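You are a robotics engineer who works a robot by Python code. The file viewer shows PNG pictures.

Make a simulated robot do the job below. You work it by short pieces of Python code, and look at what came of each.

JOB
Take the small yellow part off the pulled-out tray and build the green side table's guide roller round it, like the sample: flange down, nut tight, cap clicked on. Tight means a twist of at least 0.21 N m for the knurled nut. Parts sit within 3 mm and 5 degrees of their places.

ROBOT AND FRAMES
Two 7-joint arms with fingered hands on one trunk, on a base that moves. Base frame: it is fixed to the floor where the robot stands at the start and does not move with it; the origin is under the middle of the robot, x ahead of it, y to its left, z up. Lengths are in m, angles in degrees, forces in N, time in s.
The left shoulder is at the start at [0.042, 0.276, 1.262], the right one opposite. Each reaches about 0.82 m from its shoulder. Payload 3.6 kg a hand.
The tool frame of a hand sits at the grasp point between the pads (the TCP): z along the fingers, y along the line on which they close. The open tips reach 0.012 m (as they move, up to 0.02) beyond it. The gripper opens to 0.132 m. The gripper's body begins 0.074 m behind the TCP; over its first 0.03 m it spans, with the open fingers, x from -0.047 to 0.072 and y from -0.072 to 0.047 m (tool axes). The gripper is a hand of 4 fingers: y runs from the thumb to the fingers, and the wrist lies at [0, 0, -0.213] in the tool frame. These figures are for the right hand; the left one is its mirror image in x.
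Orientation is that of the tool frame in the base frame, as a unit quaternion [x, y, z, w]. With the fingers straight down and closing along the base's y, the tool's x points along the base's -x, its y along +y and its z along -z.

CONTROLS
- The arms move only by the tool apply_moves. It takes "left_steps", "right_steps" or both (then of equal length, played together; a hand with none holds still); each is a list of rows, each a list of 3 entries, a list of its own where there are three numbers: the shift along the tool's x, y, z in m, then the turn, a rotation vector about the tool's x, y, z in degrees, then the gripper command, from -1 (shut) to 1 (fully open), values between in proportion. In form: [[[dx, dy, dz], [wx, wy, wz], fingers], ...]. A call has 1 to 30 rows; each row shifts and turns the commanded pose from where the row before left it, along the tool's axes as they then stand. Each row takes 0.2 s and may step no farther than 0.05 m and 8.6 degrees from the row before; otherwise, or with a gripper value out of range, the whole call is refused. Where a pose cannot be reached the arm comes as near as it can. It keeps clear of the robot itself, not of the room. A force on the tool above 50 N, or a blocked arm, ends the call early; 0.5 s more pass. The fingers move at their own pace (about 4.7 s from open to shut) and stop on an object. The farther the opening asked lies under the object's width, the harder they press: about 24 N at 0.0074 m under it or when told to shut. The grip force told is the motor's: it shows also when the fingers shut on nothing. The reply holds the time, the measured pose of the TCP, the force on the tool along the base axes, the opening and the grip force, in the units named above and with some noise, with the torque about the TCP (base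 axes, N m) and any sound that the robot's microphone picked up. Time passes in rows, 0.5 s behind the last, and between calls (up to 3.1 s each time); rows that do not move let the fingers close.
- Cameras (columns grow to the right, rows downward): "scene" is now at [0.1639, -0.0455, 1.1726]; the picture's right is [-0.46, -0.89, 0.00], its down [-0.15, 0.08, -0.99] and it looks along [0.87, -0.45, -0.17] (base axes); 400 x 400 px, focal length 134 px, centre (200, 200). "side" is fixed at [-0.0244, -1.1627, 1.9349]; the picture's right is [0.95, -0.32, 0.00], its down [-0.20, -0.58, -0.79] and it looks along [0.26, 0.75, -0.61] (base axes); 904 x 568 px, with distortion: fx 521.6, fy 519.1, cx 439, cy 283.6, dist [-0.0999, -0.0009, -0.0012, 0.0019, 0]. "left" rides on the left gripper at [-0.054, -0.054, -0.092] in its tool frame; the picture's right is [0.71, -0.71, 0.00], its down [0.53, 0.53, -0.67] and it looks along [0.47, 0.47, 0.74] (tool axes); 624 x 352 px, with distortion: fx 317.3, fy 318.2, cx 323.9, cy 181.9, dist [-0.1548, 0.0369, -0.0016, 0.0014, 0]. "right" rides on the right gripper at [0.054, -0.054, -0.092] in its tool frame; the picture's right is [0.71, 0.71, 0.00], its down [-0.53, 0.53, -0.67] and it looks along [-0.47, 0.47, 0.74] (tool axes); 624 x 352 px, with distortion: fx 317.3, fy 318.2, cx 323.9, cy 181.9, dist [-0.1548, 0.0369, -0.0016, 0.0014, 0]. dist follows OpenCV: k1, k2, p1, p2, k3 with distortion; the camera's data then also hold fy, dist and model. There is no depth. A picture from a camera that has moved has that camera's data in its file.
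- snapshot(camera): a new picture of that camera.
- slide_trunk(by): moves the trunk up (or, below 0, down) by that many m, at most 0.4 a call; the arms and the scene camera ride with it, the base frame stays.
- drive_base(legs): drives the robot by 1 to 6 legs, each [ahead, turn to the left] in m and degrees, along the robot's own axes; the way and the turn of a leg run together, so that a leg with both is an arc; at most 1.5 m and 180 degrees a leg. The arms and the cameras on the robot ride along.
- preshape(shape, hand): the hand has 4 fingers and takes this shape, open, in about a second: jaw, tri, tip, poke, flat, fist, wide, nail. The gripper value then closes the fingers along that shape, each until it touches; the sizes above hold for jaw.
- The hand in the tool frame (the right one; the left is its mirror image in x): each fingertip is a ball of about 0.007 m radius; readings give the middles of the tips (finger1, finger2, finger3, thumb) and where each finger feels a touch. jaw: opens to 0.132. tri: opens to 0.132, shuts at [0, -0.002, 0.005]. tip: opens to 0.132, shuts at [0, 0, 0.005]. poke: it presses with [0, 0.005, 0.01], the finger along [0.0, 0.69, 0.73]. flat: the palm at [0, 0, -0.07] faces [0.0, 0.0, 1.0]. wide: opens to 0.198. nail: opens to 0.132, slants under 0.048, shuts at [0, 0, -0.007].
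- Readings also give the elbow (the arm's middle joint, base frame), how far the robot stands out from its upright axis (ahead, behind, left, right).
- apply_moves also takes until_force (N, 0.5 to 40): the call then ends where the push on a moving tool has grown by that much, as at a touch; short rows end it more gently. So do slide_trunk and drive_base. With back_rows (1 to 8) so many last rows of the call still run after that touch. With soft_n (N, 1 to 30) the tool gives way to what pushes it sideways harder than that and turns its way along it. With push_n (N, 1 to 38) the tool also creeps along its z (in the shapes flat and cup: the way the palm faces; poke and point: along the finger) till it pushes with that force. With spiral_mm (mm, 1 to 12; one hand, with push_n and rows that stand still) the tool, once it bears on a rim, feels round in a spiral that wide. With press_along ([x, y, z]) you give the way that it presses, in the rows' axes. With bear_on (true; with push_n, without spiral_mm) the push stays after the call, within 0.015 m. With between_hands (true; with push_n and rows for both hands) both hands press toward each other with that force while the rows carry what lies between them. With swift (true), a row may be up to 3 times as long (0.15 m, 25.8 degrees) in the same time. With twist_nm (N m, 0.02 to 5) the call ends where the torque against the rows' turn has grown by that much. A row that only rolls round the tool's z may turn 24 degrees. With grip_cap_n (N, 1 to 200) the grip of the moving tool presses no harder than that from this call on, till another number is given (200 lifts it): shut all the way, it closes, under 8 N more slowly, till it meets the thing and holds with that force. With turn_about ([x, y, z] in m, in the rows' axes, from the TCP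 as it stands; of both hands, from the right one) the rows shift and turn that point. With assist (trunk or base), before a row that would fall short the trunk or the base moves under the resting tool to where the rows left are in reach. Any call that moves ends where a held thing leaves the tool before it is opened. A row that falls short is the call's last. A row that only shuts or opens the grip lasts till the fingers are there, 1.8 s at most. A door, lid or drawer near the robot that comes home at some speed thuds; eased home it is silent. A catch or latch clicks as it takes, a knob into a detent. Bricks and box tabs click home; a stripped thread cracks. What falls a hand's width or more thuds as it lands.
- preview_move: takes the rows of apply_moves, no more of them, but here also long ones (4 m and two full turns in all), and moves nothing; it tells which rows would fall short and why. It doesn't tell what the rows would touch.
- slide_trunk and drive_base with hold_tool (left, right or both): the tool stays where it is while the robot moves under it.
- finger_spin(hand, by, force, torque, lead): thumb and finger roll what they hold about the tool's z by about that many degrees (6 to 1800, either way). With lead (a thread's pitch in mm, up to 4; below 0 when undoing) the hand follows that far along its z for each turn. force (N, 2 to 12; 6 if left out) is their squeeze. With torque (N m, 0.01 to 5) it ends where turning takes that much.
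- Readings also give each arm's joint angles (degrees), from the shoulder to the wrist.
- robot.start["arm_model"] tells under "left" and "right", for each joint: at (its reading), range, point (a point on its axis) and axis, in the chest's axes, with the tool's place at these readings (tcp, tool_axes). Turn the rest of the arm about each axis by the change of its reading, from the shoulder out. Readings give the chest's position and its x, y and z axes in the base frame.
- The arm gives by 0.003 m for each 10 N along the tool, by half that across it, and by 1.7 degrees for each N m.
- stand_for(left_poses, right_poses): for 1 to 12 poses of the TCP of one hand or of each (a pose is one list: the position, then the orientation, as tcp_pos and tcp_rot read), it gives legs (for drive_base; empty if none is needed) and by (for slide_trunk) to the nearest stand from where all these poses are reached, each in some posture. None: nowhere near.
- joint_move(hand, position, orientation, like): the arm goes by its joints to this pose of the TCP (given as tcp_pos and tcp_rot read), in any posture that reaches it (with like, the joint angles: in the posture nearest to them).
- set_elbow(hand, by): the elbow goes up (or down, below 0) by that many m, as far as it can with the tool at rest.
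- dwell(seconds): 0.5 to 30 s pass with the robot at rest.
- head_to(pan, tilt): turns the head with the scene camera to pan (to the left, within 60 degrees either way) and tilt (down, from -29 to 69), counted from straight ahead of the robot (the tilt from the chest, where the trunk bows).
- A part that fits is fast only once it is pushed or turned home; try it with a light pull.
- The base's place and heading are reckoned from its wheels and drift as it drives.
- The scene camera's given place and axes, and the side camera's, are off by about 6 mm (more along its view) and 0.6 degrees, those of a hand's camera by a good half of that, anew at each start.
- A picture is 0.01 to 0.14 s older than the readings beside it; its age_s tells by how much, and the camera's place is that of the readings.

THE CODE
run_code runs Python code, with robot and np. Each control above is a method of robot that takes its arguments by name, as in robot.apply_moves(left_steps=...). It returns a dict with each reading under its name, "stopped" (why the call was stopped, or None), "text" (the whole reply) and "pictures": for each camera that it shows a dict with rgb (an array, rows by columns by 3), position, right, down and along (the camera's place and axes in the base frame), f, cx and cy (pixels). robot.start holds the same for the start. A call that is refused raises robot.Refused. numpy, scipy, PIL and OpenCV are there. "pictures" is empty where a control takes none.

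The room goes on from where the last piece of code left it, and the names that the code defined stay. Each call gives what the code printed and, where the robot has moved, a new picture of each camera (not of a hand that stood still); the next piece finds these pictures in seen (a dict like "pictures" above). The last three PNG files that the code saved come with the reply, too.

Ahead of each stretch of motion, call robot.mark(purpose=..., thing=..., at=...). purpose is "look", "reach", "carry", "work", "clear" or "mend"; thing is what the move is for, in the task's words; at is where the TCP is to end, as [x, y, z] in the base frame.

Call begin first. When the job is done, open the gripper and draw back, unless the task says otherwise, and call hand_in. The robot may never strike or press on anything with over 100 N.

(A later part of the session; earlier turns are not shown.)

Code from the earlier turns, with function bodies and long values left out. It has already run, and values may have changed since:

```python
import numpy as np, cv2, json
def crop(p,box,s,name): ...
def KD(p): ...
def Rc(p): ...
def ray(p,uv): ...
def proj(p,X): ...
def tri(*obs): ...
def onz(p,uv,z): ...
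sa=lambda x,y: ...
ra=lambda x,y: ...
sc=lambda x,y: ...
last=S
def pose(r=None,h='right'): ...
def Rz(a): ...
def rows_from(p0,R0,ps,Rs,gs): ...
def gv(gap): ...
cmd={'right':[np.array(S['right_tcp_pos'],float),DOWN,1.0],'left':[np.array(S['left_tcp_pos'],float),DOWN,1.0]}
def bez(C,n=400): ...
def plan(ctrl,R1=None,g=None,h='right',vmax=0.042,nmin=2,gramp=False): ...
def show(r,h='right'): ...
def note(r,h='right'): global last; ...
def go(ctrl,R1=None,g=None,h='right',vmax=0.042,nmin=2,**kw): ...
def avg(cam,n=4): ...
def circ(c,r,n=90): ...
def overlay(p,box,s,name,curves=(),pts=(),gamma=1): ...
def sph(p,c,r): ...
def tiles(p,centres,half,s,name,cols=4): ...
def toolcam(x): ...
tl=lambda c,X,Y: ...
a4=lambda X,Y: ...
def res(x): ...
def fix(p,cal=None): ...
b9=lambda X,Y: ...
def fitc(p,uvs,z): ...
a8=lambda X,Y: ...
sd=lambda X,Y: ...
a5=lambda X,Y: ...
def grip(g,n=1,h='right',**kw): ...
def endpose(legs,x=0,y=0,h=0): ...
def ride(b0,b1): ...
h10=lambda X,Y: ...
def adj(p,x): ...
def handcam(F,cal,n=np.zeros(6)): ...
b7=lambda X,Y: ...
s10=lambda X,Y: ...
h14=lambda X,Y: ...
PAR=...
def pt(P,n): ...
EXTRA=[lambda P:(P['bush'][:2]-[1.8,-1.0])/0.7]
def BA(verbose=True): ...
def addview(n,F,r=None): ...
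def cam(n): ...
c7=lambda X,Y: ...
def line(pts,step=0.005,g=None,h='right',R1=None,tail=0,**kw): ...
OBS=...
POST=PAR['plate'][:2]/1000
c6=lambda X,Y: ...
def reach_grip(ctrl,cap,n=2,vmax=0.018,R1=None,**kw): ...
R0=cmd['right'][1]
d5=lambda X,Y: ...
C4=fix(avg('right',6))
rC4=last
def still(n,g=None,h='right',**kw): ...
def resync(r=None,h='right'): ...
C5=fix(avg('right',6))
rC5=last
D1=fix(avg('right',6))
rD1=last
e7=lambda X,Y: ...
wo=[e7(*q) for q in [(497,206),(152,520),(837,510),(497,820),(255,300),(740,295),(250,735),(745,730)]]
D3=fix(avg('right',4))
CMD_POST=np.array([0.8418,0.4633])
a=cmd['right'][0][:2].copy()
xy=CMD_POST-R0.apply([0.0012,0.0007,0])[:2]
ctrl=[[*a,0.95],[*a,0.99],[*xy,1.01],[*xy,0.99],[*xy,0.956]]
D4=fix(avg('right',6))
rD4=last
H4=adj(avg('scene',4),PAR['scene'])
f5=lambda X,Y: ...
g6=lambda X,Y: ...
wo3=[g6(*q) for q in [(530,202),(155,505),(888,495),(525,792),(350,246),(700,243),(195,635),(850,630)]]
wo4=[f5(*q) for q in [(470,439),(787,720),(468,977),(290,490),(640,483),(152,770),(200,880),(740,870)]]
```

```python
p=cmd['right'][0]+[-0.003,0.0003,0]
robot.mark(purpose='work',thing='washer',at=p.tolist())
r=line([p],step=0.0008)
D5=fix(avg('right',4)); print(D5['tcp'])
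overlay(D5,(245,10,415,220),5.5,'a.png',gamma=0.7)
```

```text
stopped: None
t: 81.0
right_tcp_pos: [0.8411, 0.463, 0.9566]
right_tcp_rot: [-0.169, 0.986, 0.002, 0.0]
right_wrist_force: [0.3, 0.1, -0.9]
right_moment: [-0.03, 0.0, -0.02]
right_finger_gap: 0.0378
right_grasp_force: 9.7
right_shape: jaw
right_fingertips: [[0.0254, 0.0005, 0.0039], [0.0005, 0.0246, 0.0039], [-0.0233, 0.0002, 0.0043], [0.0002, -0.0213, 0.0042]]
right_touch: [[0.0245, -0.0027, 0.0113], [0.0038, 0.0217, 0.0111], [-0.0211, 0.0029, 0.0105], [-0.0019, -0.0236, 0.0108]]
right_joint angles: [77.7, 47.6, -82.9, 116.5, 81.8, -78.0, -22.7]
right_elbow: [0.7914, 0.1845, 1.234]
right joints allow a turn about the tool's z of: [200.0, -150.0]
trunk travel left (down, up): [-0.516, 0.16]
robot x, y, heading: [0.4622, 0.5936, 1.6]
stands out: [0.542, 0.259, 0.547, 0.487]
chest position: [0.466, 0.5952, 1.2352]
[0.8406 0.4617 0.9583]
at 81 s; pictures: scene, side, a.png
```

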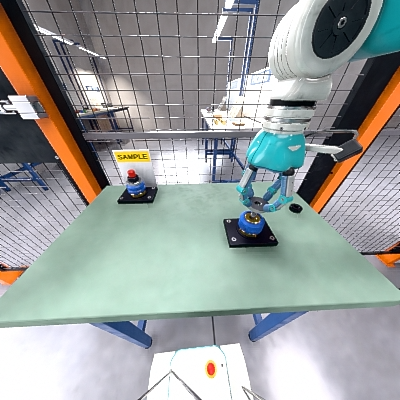

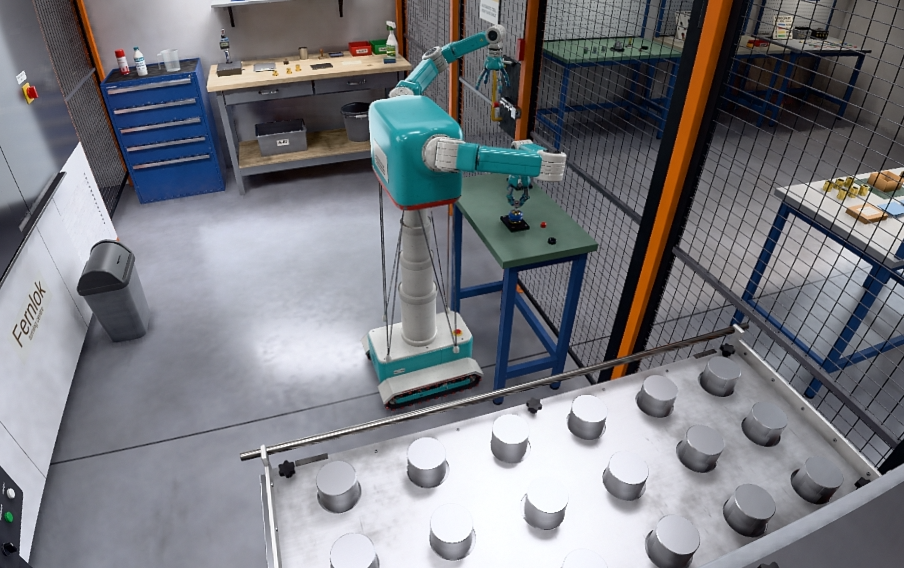

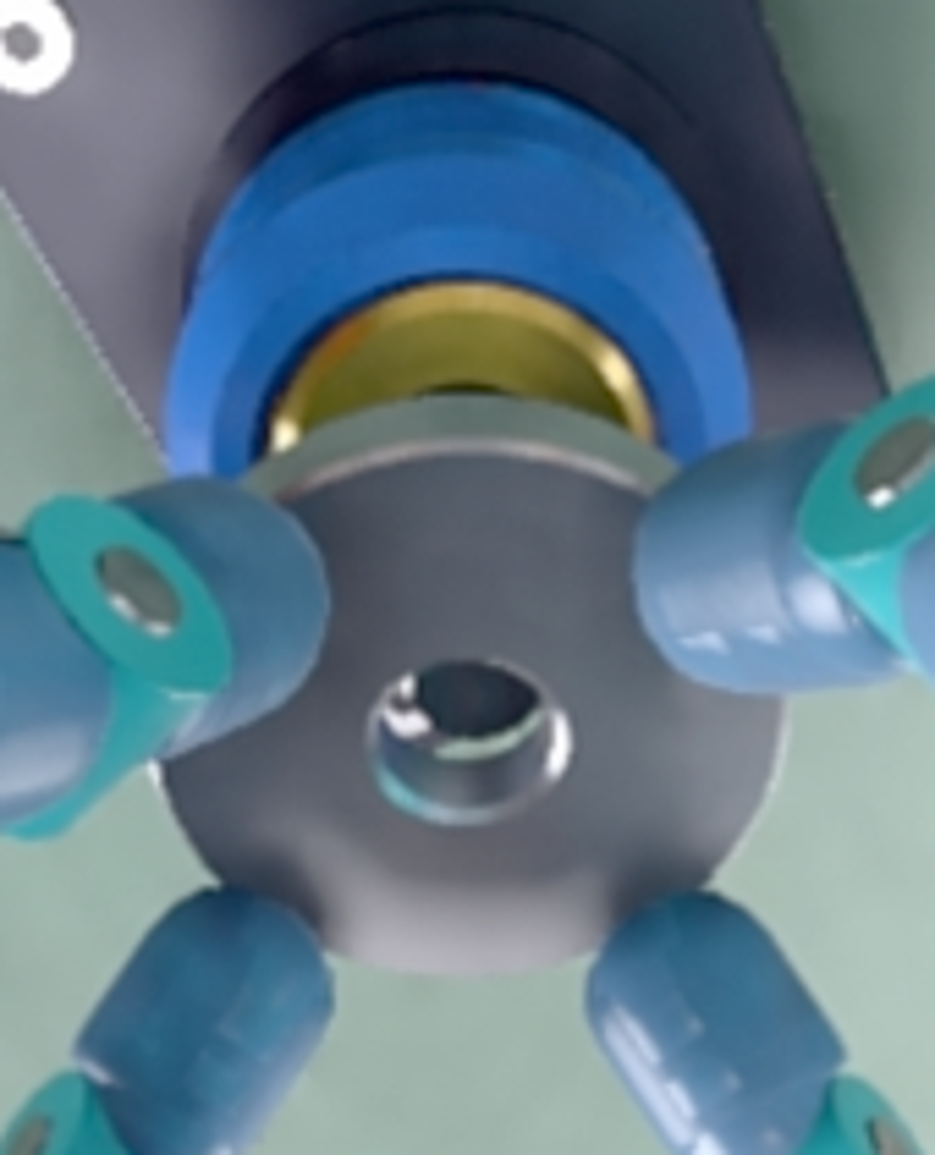

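```python
xy=cmd['right'][0][:2]+[-0.0005,0.0003]
robot.mark(purpose='carry',thing='washer',at=[*xy,0.921])
r=line([[*xy,0.955],[*xy,0.915]],step=0.003,until_force=6)
D6=fix(avg('right',4)); print(D6['tcp'])
overlay(D6,(245,30,415,240),5.5,'a.png',gamma=0.7)
```

```text
stopped: stopped in row 14 (right hand): the force on the tool changed by as much as was asked; the commanded pose now lies on the row's line, as far along as the tool got
t: 84.4
right_tcp_pos: [0.8397, 0.4634, 0.9239]
right_tcp_rot: [-0.169, 0.986, 0.002, 0.001]
right_wrist_force: [0.2, -0.2, -0.7]
right_moment: [-0.02, -0.03, 0.0]
right_finger_gap: 0.0377
right_grasp_force: 9.9
right_shape: jaw
right_fingertips: [[0.0254, 0.0005, 0.0039], [0.0006, 0.0238, 0.0042], [-0.0233, 0.0002, 0.0043], [0.0002, -0.0213, 0.0042]]
right_touch: [[0.0238, -0.0024, 0.0107], [0.0036, 0.0214, 0.0113], [-0.0223, 0.0029, 0.0105], [-0.0028, -0.0231, 0.0109]]
right_joint angles: [74.5, 45.7, -85.0, 114.5, 77.6, -75.9, -22.7]
right_elbow: [0.7926, 0.1863, 1.216]
right joints allow a turn about the tool's z of: [200.0, -150.0]
trunk travel left (down, up): [-0.514, 0.162]
robot x, y, heading: [0.4622, 0.5936, 1.6]
stands out: [0.542, 0.259, 0.547, 0.484]
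chest position: [0.4658, 0.5951, 1.2352]
stopped in row 14 (right hand): the force on the tool changed by as much as was asked; the commanded pose now lies on the row's line, as far along as the tool got
[0.8404 0.4633 0.9249]
at 84 s; pictures: scene, right, side, a.png
```

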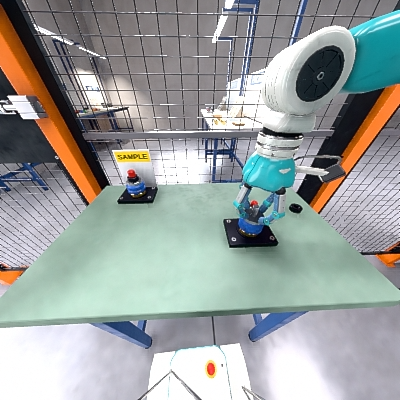

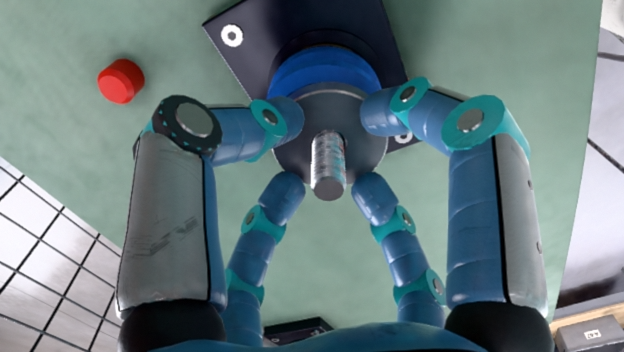

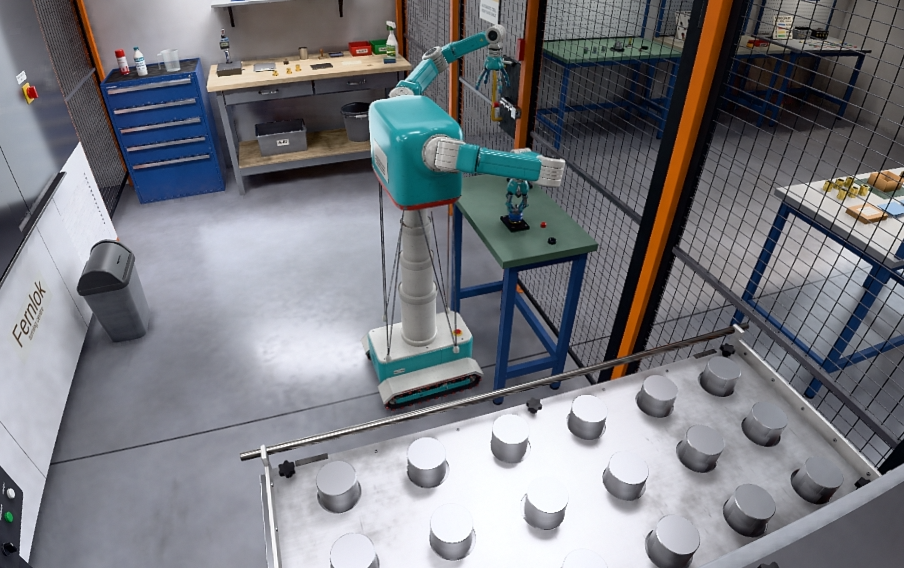

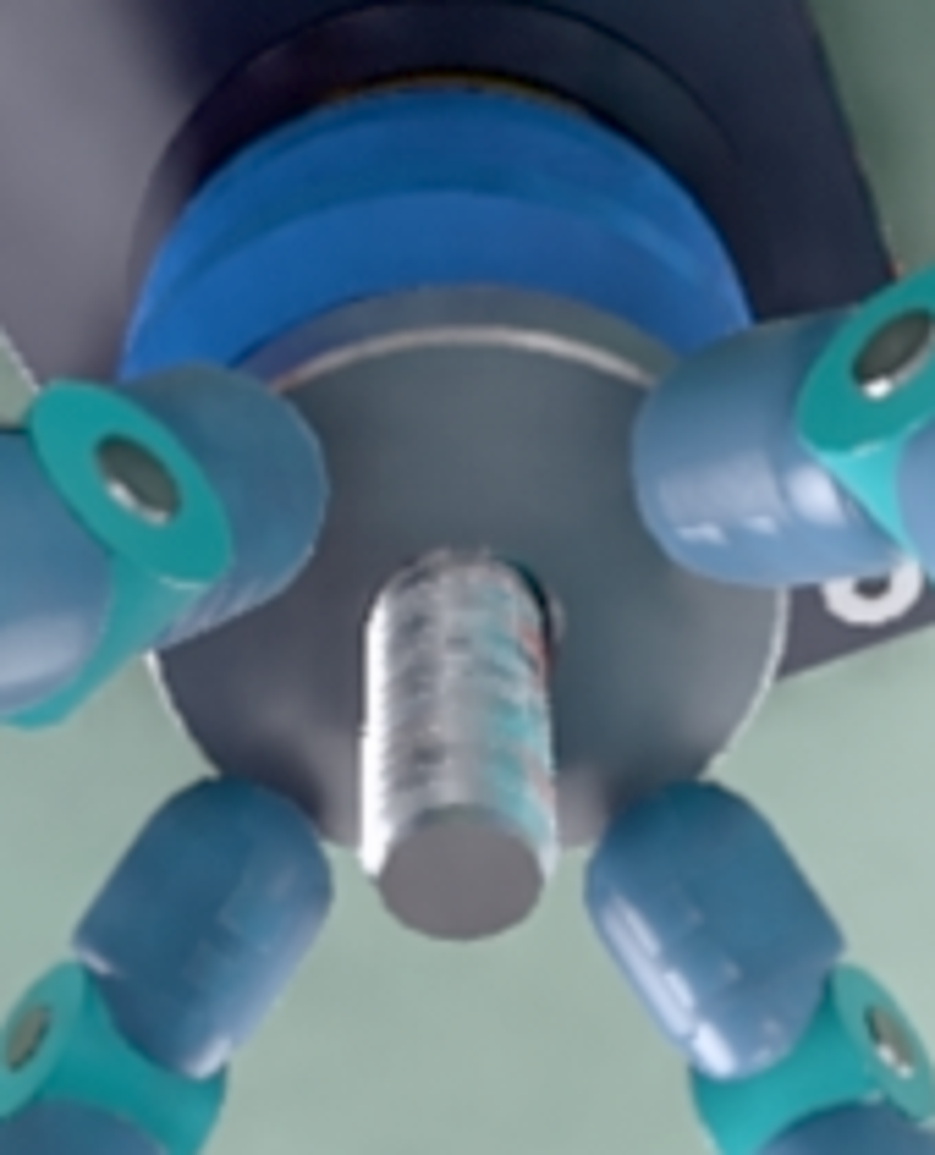

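```python
print(onz(D3,(92,169),0.864))
xy=cmd['right'][0][:2].copy()
robot.mark(purpose='clear',thing='washer',at=[*xy,0.965])
r=still(1,g=gv(0.054))
tg=[0.9175,0.294,0.90]
ctrl=[[*xy,0.98],[*xy,1.0],[0.9175,0.30,0.97],tg]
robot.mark(purpose='reach',thing='knurled nut',at=[0.9175,0.294,0.865])
r=go(ctrl,R1=Rz(90),vmax=0.03)
E1=fix(avg('right',6)); rE1=last; print(E1['tcp'])
overlay(E1,(270,50,390,170),8,'a.png',gamma=0.6)
overlay(D3,(45,110,145,205),9,'b.png',gamma=0.6)
crop(avg('scene',4),(215,190,285,255),12,'c.png')
```

```text
[0.9146 0.292  0.864 ]
stopped: None
t: 85.3
right_tcp_pos: [0.8396, 0.4627, 0.9248]
right_tcp_rot: [-0.169, 0.986, 0.002, 0.001]
right_wrist_force: [-0.5, 0.4, 0.1]
right_mean force: [0.14, 0.21, -0.33]
right_moment: [0.04, 0.02, 0.0]
right_finger_gap: 0.0554
right_grasp_force: 0.0
right_shape: jaw
right_fingertips: [[0.0338, -0.0005, 0.0049], [-0.0006, 0.0341, 0.0046], [-0.0342, -0.0002, 0.0052], [0.0004, -0.0344, 0.0044]]
right_joint angles: [74.4, 45.8, -85.1, 114.6, 77.5, -75.8, -22.8]
right_elbow: [0.793, 0.1844, 1.213]
right joints allow a turn about the tool's z of: [200.0, -150.0]
trunk travel left (down, up): [-0.514, 0.162]
robot x, y, heading: [0.4622, 0.5936, 1.6]
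stands out: [0.542, 0.259, 0.547, 0.485]
chest position: [0.4658, 0.5952, 1.2353]
stopped: None
t: 88.1
right_tcp_pos: [0.9184, 0.293, 0.9011]
right_tcp_rot: [-0.704, 0.71, 0.001, -0.001]
right_wrist_force: [-1.3, -0.5, -0.8]
right_moment: [0.0, -0.03, -0.01]
right_finger_gap: 0.0555
right_grasp_force: 0.1
right_shape: jaw
right_fingertips: [[0.0338, -0.0005, 0.0049], [-0.0006, 0.0341, 0.0046], [-0.0342, -0.0002, 0.0052], [0.0004, -0.0344, 0.0044]]
right_joint angles: [68.4, 64.8, -85.9, 101.0, 84.0, -67.1, -126.5]
right_elbow: [0.7337, 0.0993, 1.2322]
right joints allow a turn about the tool's z of: [300.0, -40.0]
trunk travel left (down, up): [-0.514, 0.162]
robot x, y, heading: [0.4622, 0.5936, 1.6]
stands out: [0.542, 0.259, 0.547, 0.579]
chest position: [0.4658, 0.5951, 1.2381]
[0.9177 0.2909 0.9028]
at 88 s; pictures: scene, right, side, a.png, b.png, c.png
```

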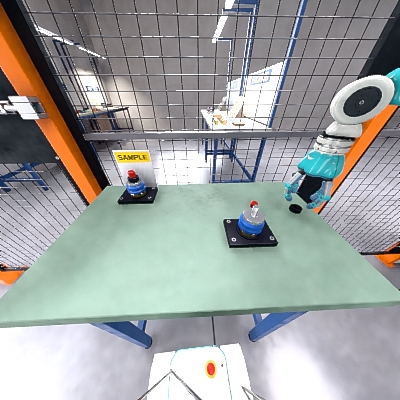

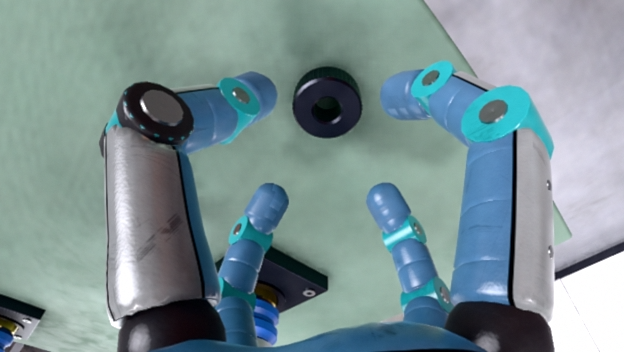

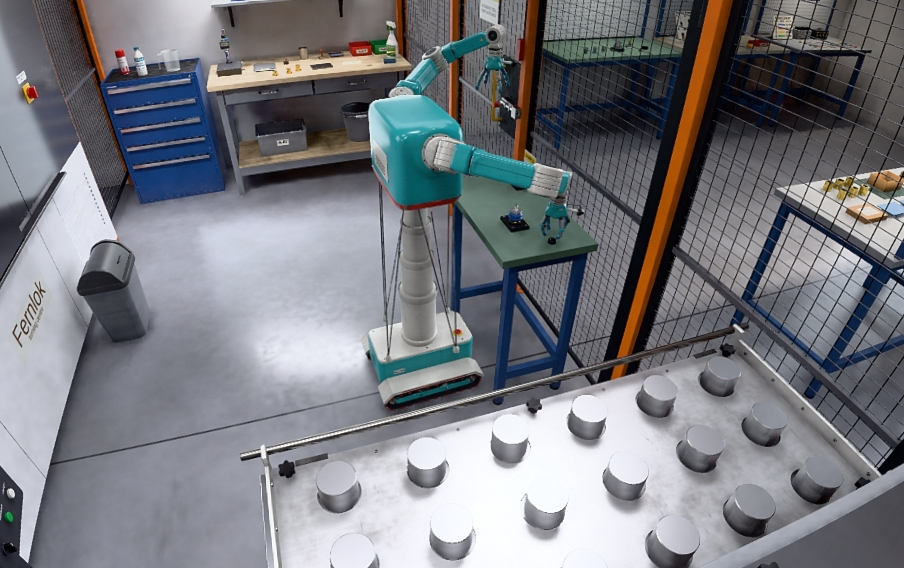

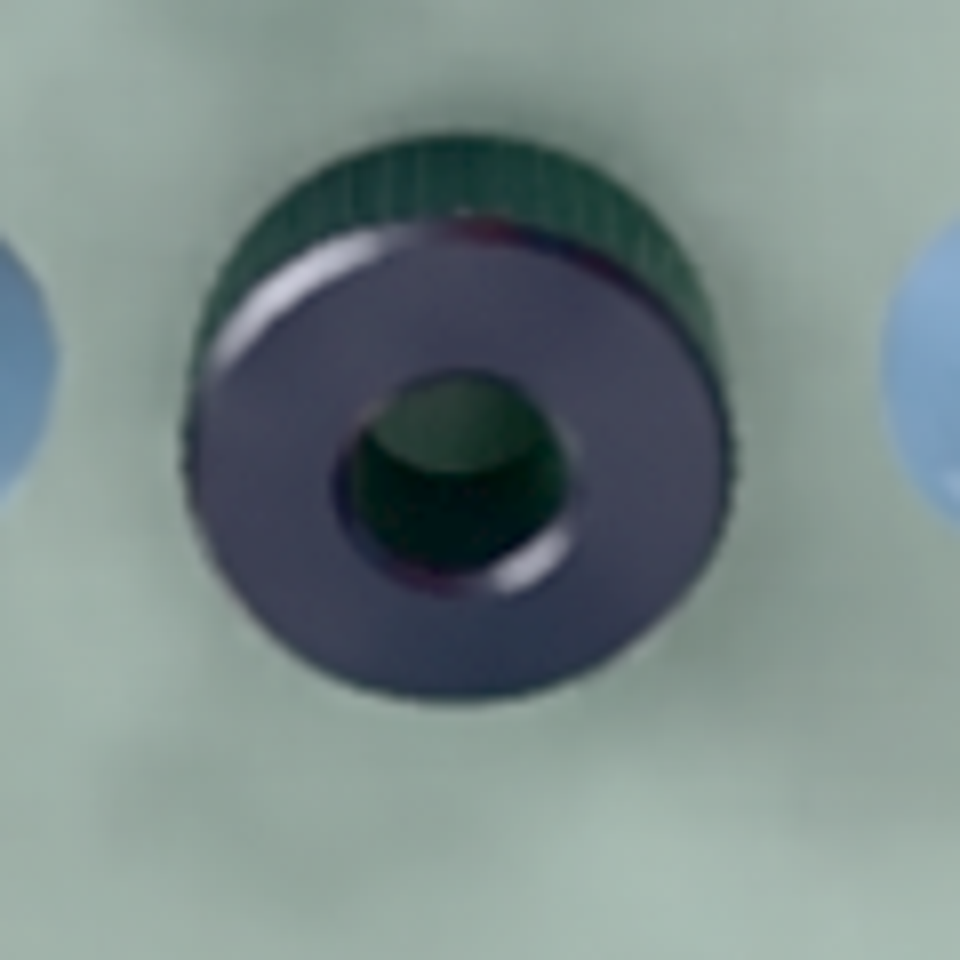

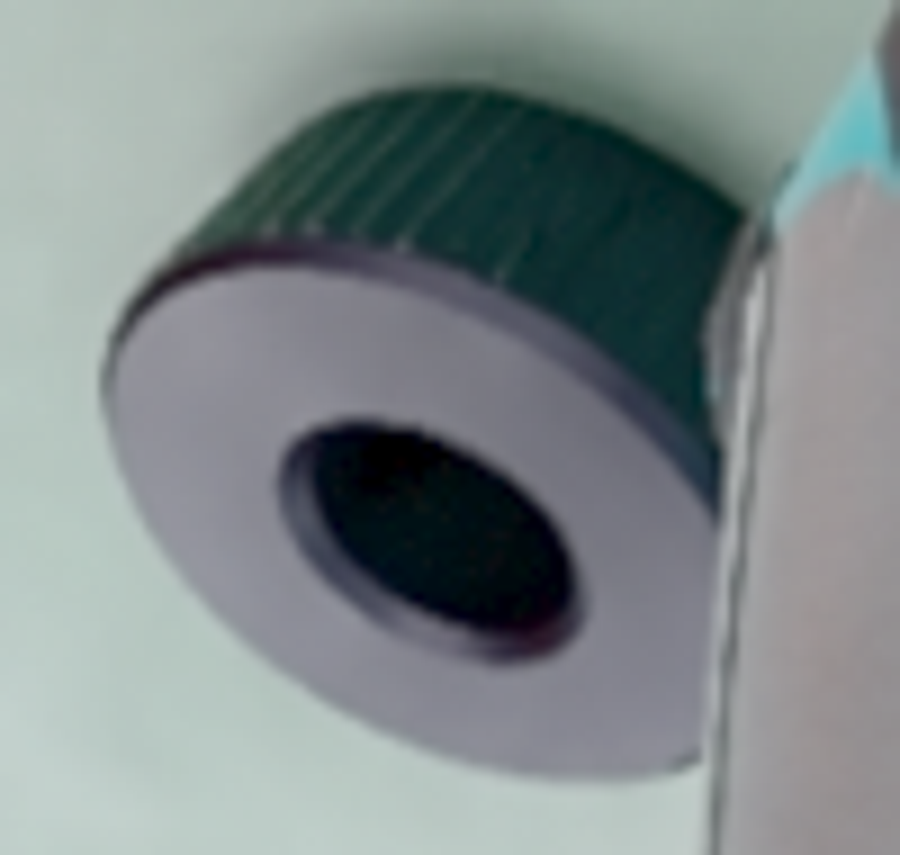

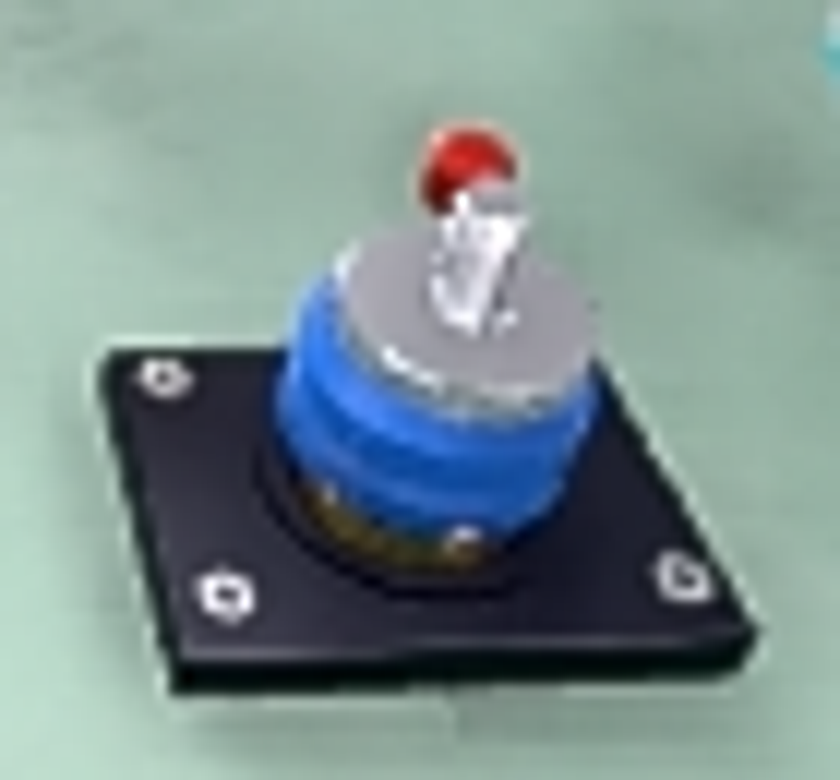

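```python
n8=lambda X,Y:(270+X/8,50+Y/8)
no=[n8(*q) for q in [(460,216),(181,460),(738,460),(460,706),(260,285),(650,280),(270,640),(655,640)]]
nb=[n8(*q) for q in [(460,130),(300,182),(620,180),(230,262),(690,262)]]
print(tri((E1,n8(458,483)),(D3,(45+433/9,110+541/9))))
for z in (0.862,0.864,0.866): print(fitc(E1,no,z))
for z in (0.850,0.852,0.854): print(fitc(E1,nb,z))
print(fitc(E1,[n8(350,475),n8(567,475),n8(458,573),n8(385,550),n8(535,548)],0.864))
```

```text
(array([0.9167, 0.2927, 0.8622]), [0.0005, 0.0005])
[0.9169 0.2919 0.862  0.0319 0.0001]
[0.9177 0.2911 0.864  0.0315 0.0001]
[0.9185 0.2903 0.866  0.031  0.0001]
[0.9171 0.2916 0.85   0.031  0.    ]
[0.9178 0.2909 0.852  0.0305 0.    ]
[0.9186 0.2902 0.854  0.0301 0.    ]
[0.9176 0.2913 0.864  0.0123 0.0001]
at 88 s; pictures: none, as the robot has not moved
```

```python
xy=cmd['right'][0][:2].copy()
cmd['right'][2]=gv(0.046)
r=reach_grip([[*xy,0.88],[*xy,0.8632]],12,vmax=0.014)
E2=fix(avg('right',4)); print(E2['tcp'])
```

```text
stopped: None
t: 90.9
right_tcp_pos: [0.9173, 0.2913, 0.8644]
right_tcp_rot: [-0.704, 0.71, 0.002, 0.0]
right_wrist_force: [-0.1, -0.1, 0.1]
right_mean force: [-0.36, -0.15, -0.04]
right_moment: [0.0, 0.03, 0.02]
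right_finger_gap: 0.0262
right_grasp_force: 12.4
right_shape: jaw
right_fingertips: [[0.0189, -0.0002, 0.0041], [-0.0001, 0.0194, 0.005], [-0.02, 0.0006, 0.0054], [0.0004, -0.0199, 0.0052]]
right_touch: [[0.0148, 0.0005, 0.0052], [-0.0002, 0.0144, 0.0048], [-0.0157, 0.0007, 0.0042], [0.0003, -0.0164, 0.0055]]
right_joint angles: [64.9, 61.8, -87.0, 97.5, 81.0, -63.9, -126.8]
right_elbow: [0.7414, 0.0993, 1.2101]
right joints allow a turn about the tool's z of: [300.0, -40.0]
trunk travel left (down, up): [-0.514, 0.162]
robot x, y, heading: [0.4622, 0.5936, 1.6]
stands out: [0.542, 0.259, 0.547, 0.573]
chest position: [0.4657, 0.5951, 1.2381]
[0.9163 0.2909 0.864 ]
at 91 s; pictures: scene, right, side
```

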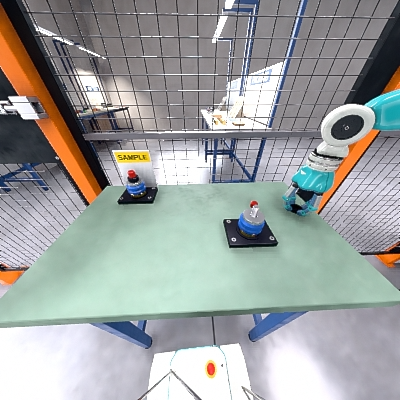

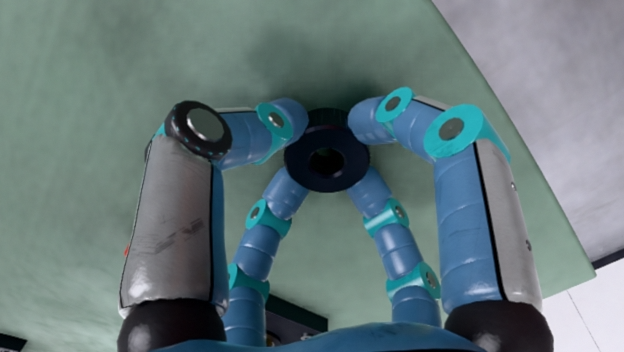

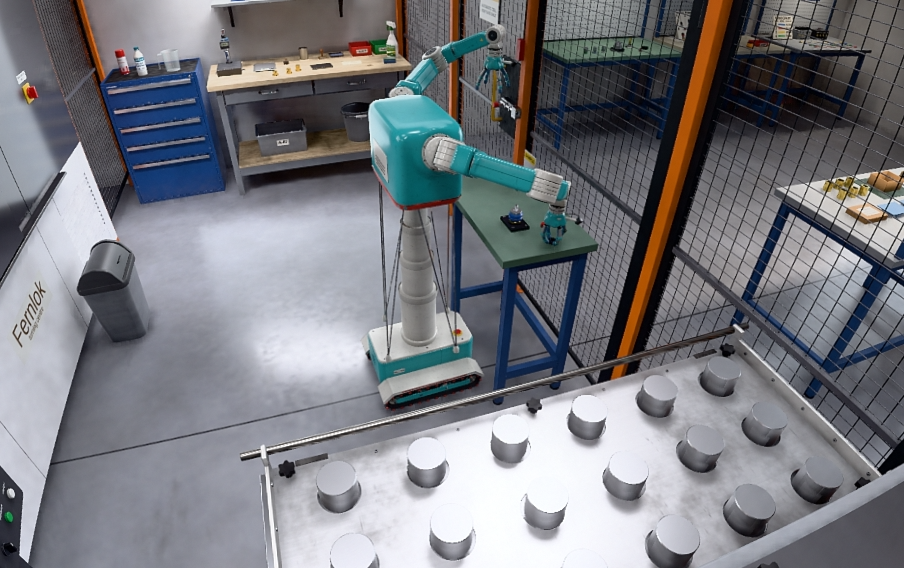

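```python
a=cmd['right'][0][:2].copy()
xy=np.array([0.8408,0.4638])-Rz(150).apply([-0.0005,-0.0005,0])[:2]; print(xy)
ctrl=[[*a,0.95],[*a,0.99],[*xy,1.01],[*xy,0.99],[*xy,0.956]]
robot.mark(purpose='carry',thing='knurled nut',at=[*xy,0.95])
r=go(ctrl,R1=Rz(150),vmax=0.026)
E3=fix(avg('right',8)); rE3=last; print(E3['tcp'])
overlay(E3,(230,0,430,210),5.5,'a.png',pts=proj(E3,[pt(PAR,k) for k in('FR','NL','FL','NR')]),gamma=0.6)
overlay(E3,(300,135,350,185),20,'b.png',[proj(E3,circ([*POST,0.938],0.00485))],gamma=0.5)
H5=adj(avg('scene',4),PAR['scene'])
overlay(H5,(225,170,295,250),12,'c.png',[proj(H5,[[*POST,0.86],[*POST,1.0]])])
```

```text
[0.841  0.4631]
stopped: None
t: 94.1
right_tcp_pos: [0.8396, 0.4626, 0.9589]
right_tcp_rot: [0.965, -0.262, -0.002, -0.001]
right_wrist_force: [0.3, -0.6, -1.5]
right_moment: [-0.03, -0.01, -0.02]
right_finger_gap: 0.0262
right_grasp_force: 11.9
right_shape: jaw
right_fingertips: [[0.0189, -0.0002, 0.0041], [-0.0001, 0.0194, 0.005], [-0.02, 0.0006, 0.0054], [0.0004, -0.0199, 0.0052]]
right_touch: [[0.0154, -0.0002, 0.0053], [-0.0001, 0.0146, 0.0049], [-0.0158, -0.0007, 0.0051], [0.0003, -0.0162, 0.005]]
right_joint angles: [80.4, 47.8, -85.9, 116.5, 83.3, -75.7, -152.5]
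right_elbow: [0.7993, 0.1882, 1.2456]
right joints allow a turn about the tool's z of: [330.0, -20.0]
trunk travel left (down, up): [-0.514, 0.162]
robot x, y, heading: [0.4622, 0.5936, 1.6]
stands out: [0.542, 0.259, 0.547, 0.486]
chest position: [0.4653, 0.595, 1.2351]
[0.8405 0.4636 0.9603]
at 94 s; pictures: scene, right, side, a.png, b.png, c.png
```

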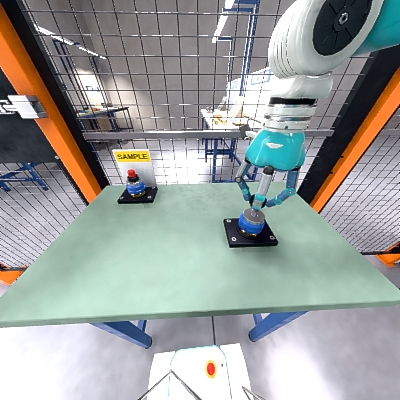

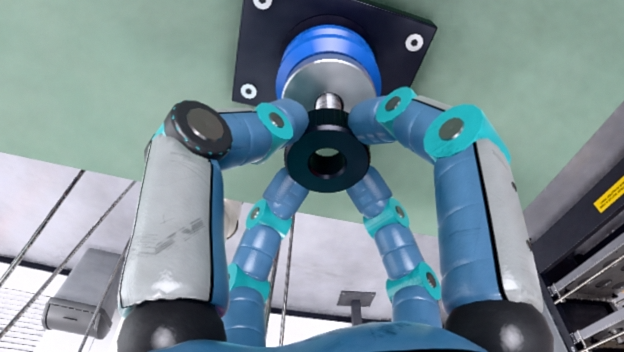

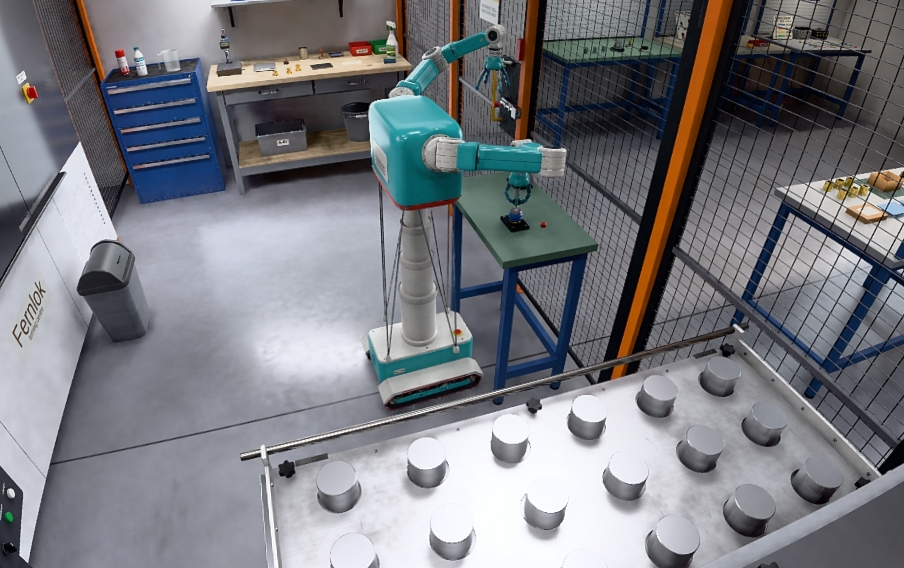

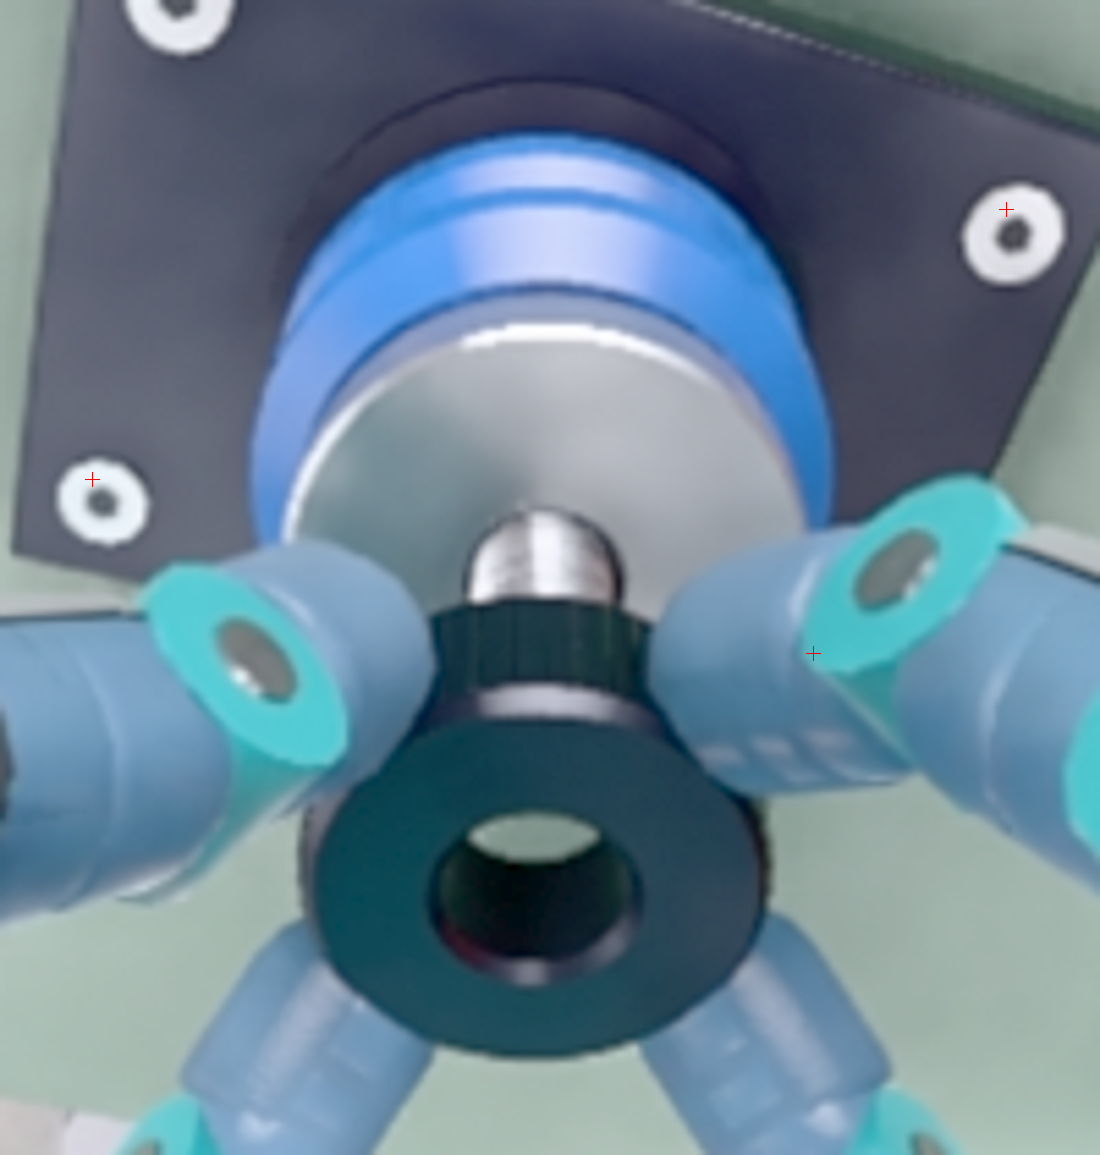

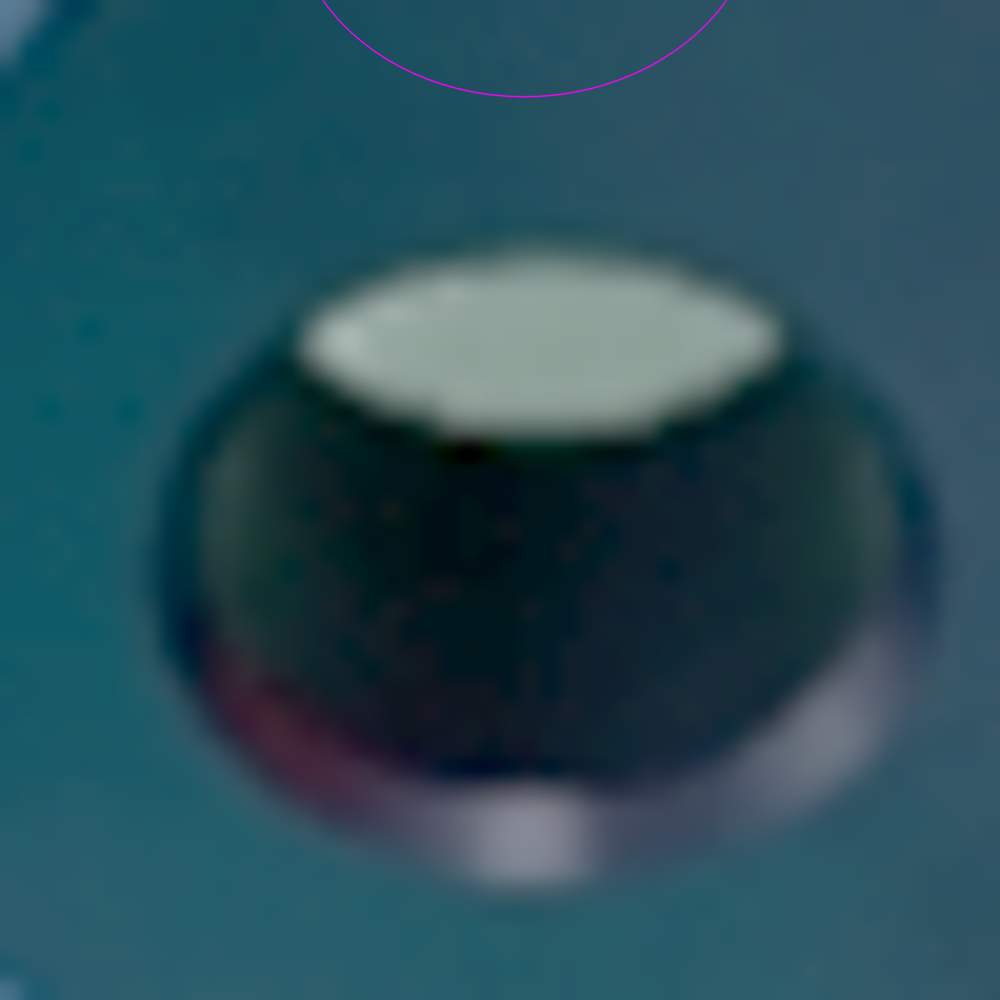

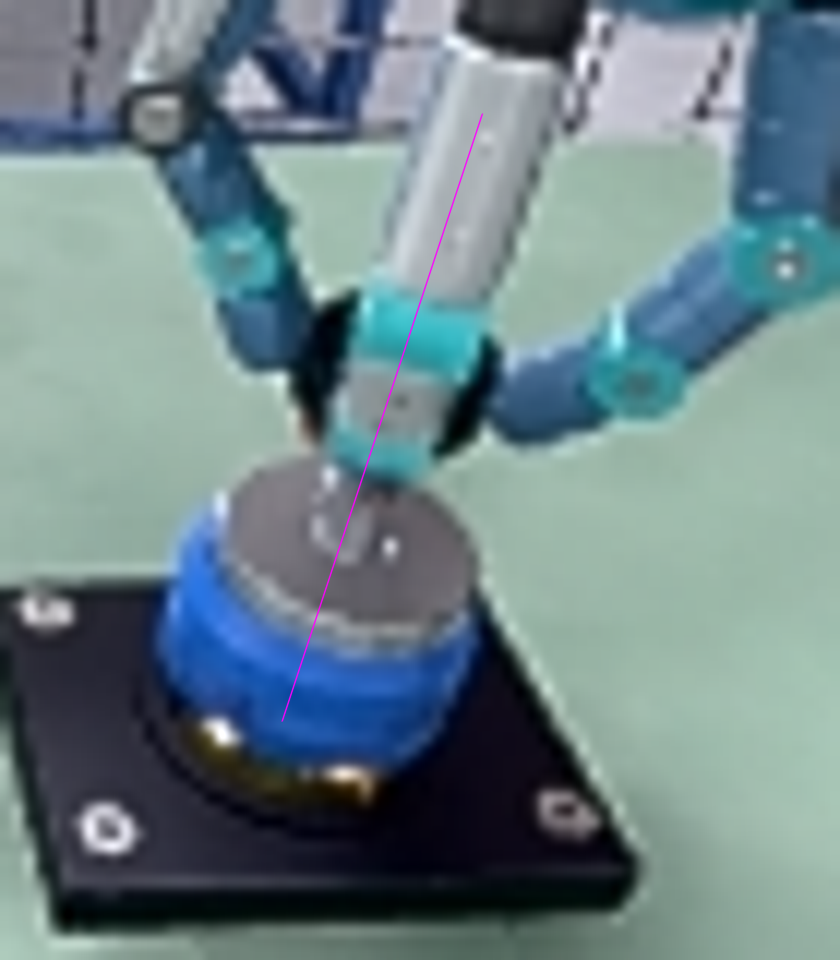

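```python
k5=lambda X,Y:(230+X/5.5,Y/5.5)
addview('E3',E3,rE3);addview('C4',C4,rC4);addview('C5',C5,rC5);addview('D4',D4,rD4);addview('E1',E1,rE1);addview('D3',D3);addview('D1',D1,rD1)
PAR['nuttop']=np.array([917,292,864.]);PAR['hn']=np.array([-.4,-.5,0.])
OBS+=[('E3','FL',k5(179,3),.6),('E3','NL',k5(103,502),.4),('E3','FR',k5(1013,234),.4),('E3','hn@E3',k5(535,897),.5),
('C4','FR',(234.6,37.6),.4),('C4','NL',(407.6,138.8),.4),('C4','top',(285+592/12,130+799/12),.5),
('C5','top',(265+490/6.5,125+1006/6.5),.5),('C5','FR',(219.6,63.5),.7),('C5','NL',(420.8,175),.7),
('D4','FR',f5(42,33),.4),('D4','FL',f5(420,693),.4),('E1','nuttop',n8(458,483),.5),('D3','nuttop',(45+433/9,110+541/9),.5),('E1','NR',(310,293),.8),('D3','FR',(334.5,295.5),.8),('D1','FR',(295+222/6,175+424/6),.4)]
EXTRA.append(lambda P:(P['hn'][:2]-[-0.4,-0.5])/0.4)
BA()
c=cam('E3'); nc=c['tcp']+c['Rt'].apply([*PAR['hn'][:2]/1000,0.013]); print(c['tcp'],nc,PAR['plate'][:2]/1000-nc[:2])
```

```text
hand [-4.14  1.53  1.96 -0.14  0.03  0.    7.17 51.31] +- [0.28 0.25 0.56 0.09 0.09 0.07 0.17 0.26]
scene [ 0.62  0.81 -0.64  0.49 -0.14  0.02] +- [1.36 1.38 1.44 0.27 0.2  0.14]
side [ 1.05  0.57  0.    0.28 -0.07  0.2 ] +- [5.62 5.53 5.69 0.16 0.17 0.37]
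drift [ 9.95 -6.13 -0.32] +- [3.09 3.51 0.31]
plate [839.45 462.87  -0.45  27.78  43.85 866.04 939.36 861.58] +- [0.21 0.28 0.16 0.13 0.13 0.6  0.57 1.68]
samp [1011.99  779.88   -0.45  944.74] +- [0.92 1.09 0.37 0.97]
cap [940.08 409.51 858.71] +- [0.97 0.51 1.64]
washer [829.02 330.17 857.69] +- [1.09 1.09 1.32]
nut [915.91 293.34 858.02] +- [1.33 1.17 1.47]
roller [1026.19  340.1   866.06] +- [1.7 1.3 1.7]
bush [ 1.38 -0.8  -6.67] +- [0.31 0.31 0.65]
nP0 [-0.01 -0.    0.02 -0.    0.01 -0.  ] +- [0.5  0.5  0.5  0.11 0.11 0.12]
nB1 [-0.15  0.29 -0.28  0.05  0.04 -0.01] +- [0.42 0.41 0.44 0.09 0.1  0.1 ]
nB2 [-0.42 -0.02 -0.33 -0.01  0.01 -0.02] +- [0.31 0.3  0.39 0.08 0.09 0.08]
nB3 [ 0.34 -0.6   0.46  0.01 -0.08  0.03] +- [0.29 0.27 0.35 0.09 0.1  0.08]
captop [940.79 409.76 866.34] +- [0.94 0.38 1.31]
nB4 [ 0.18 -0.68 -0.4  -0.    0.02  0.01] +- [0.23 0.24 0.28 0.11 0.1  0.1 ]
nE3 [ 1.14  0.28 -0.31  0.01 -0.11 -0.03] +- [0.38 0.37 0.39 0.11 0.12 0.1 ]
nC4 [-0.14  0.28 -0.14  0.05  0.01  0.01] +- [0.23 0.26 0.32 0.1  0.1  0.1 ]
nC5 [-0.66 -0.06  0.25 -0.05 -0.03  0.02] +- [0.25 0.29 0.3  0.11 0.1  0.11]
nD4 [-0.01 -0.19  0.18 -0.   -0.   -0.01] +- [0.3  0.29 0.43 0.11 0.11 0.11]
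nE1 [ 0.12  0.18  0.25  0.05  0.03 -0.05] +- [0.46 0.39 0.44 0.12 0.12 0.11]
nD3 [ 0.13  0.08  0.03 -0.   -0.    0.  ] +- [0.39 0.39 0.41 0.12 0.12 0.11]
nD1 [-0.53  0.45  0.27  0.04  0.01  0.06] +- [0.35 0.44 0.41 0.12 0.12 0.11]
nuttop [917.54 292.6  863.19] +- [0.46 0.43 0.71]
hn [-0.36 -0.46  0.03] +- [0.31 0.31 0.7 ]
cost 77.928196085751 148 []
[0.8407 0.4634 0.9593] [0.8406 0.464  0.9463] [-0.0011 -0.0011]
at 94 s; pictures: none, as the robot has not moved
```

```python
CAL=PAR['hand'][:6].copy(); POST=PAR['plate'][:2]/1000
xy=cmd['right'][0][:2]+[-0.001,-0.001]
r=line([[*xy,0.953],[*xy,0.918]],step=0.003,until_force=4)
E4=fix(avg('right',6)); rE4=last; print(E4['tcp'])
overlay(E4,(220,0,440,220),5,'a.png',pts=proj(E4,[pt(PAR,k) for k in('FR','NL','FL','NR','top')]),gamma=0.6)
```

```text
stopped: stopped in row 11 (right hand): the force on the tool changed by as much as was asked; the commanded pose now lies on the row's line, as far along as the tool got
t: 96.8
right_tcp_pos: [0.8404, 0.4627, 0.9348]
right_tcp_rot: [0.965, -0.263, -0.001, 0.0]
right_wrist_force: [1.6, 0.7, -0.4]
right_moment: [0.02, -0.03, 0.0]
right_finger_gap: 0.0266
right_grasp_force: 12.6
right_shape: jaw
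right_fingertips: [[0.0189, -0.0002, 0.0041], [-0.0001, 0.0194, 0.005], [-0.02, 0.0006, 0.0054], [0.0004, -0.0199, 0.0052]]
right_touch: [[0.0144, -0.0008, 0.0055], [0.0001, 0.0151, 0.005], [-0.0153, 0.0001, 0.0052], [-0.0001, -0.0156, 0.0055]]
right_joint angles: [78.1, 46.7, -87.4, 115.3, 80.2, -74.2, -152.4]
right_elbow: [0.7952, 0.1879, 1.2288]
right joints allow a turn about the tool's z of: [340.0, -20.0]
trunk travel left (down, up): [-0.513, 0.163]
robot x, y, heading: [0.4622, 0.5936, 1.6]
stands out: [0.542, 0.259, 0.547, 0.485]
chest position: [0.4652, 0.595, 1.2351]
stopped in row 11 (right hand): the force on the tool changed by as much as was asked; the commanded pose now lies on the row's line, as far along as the tool got
[0.8401 0.4623 0.9358]
at 97 s; pictures: scene, right, side, a.png
```

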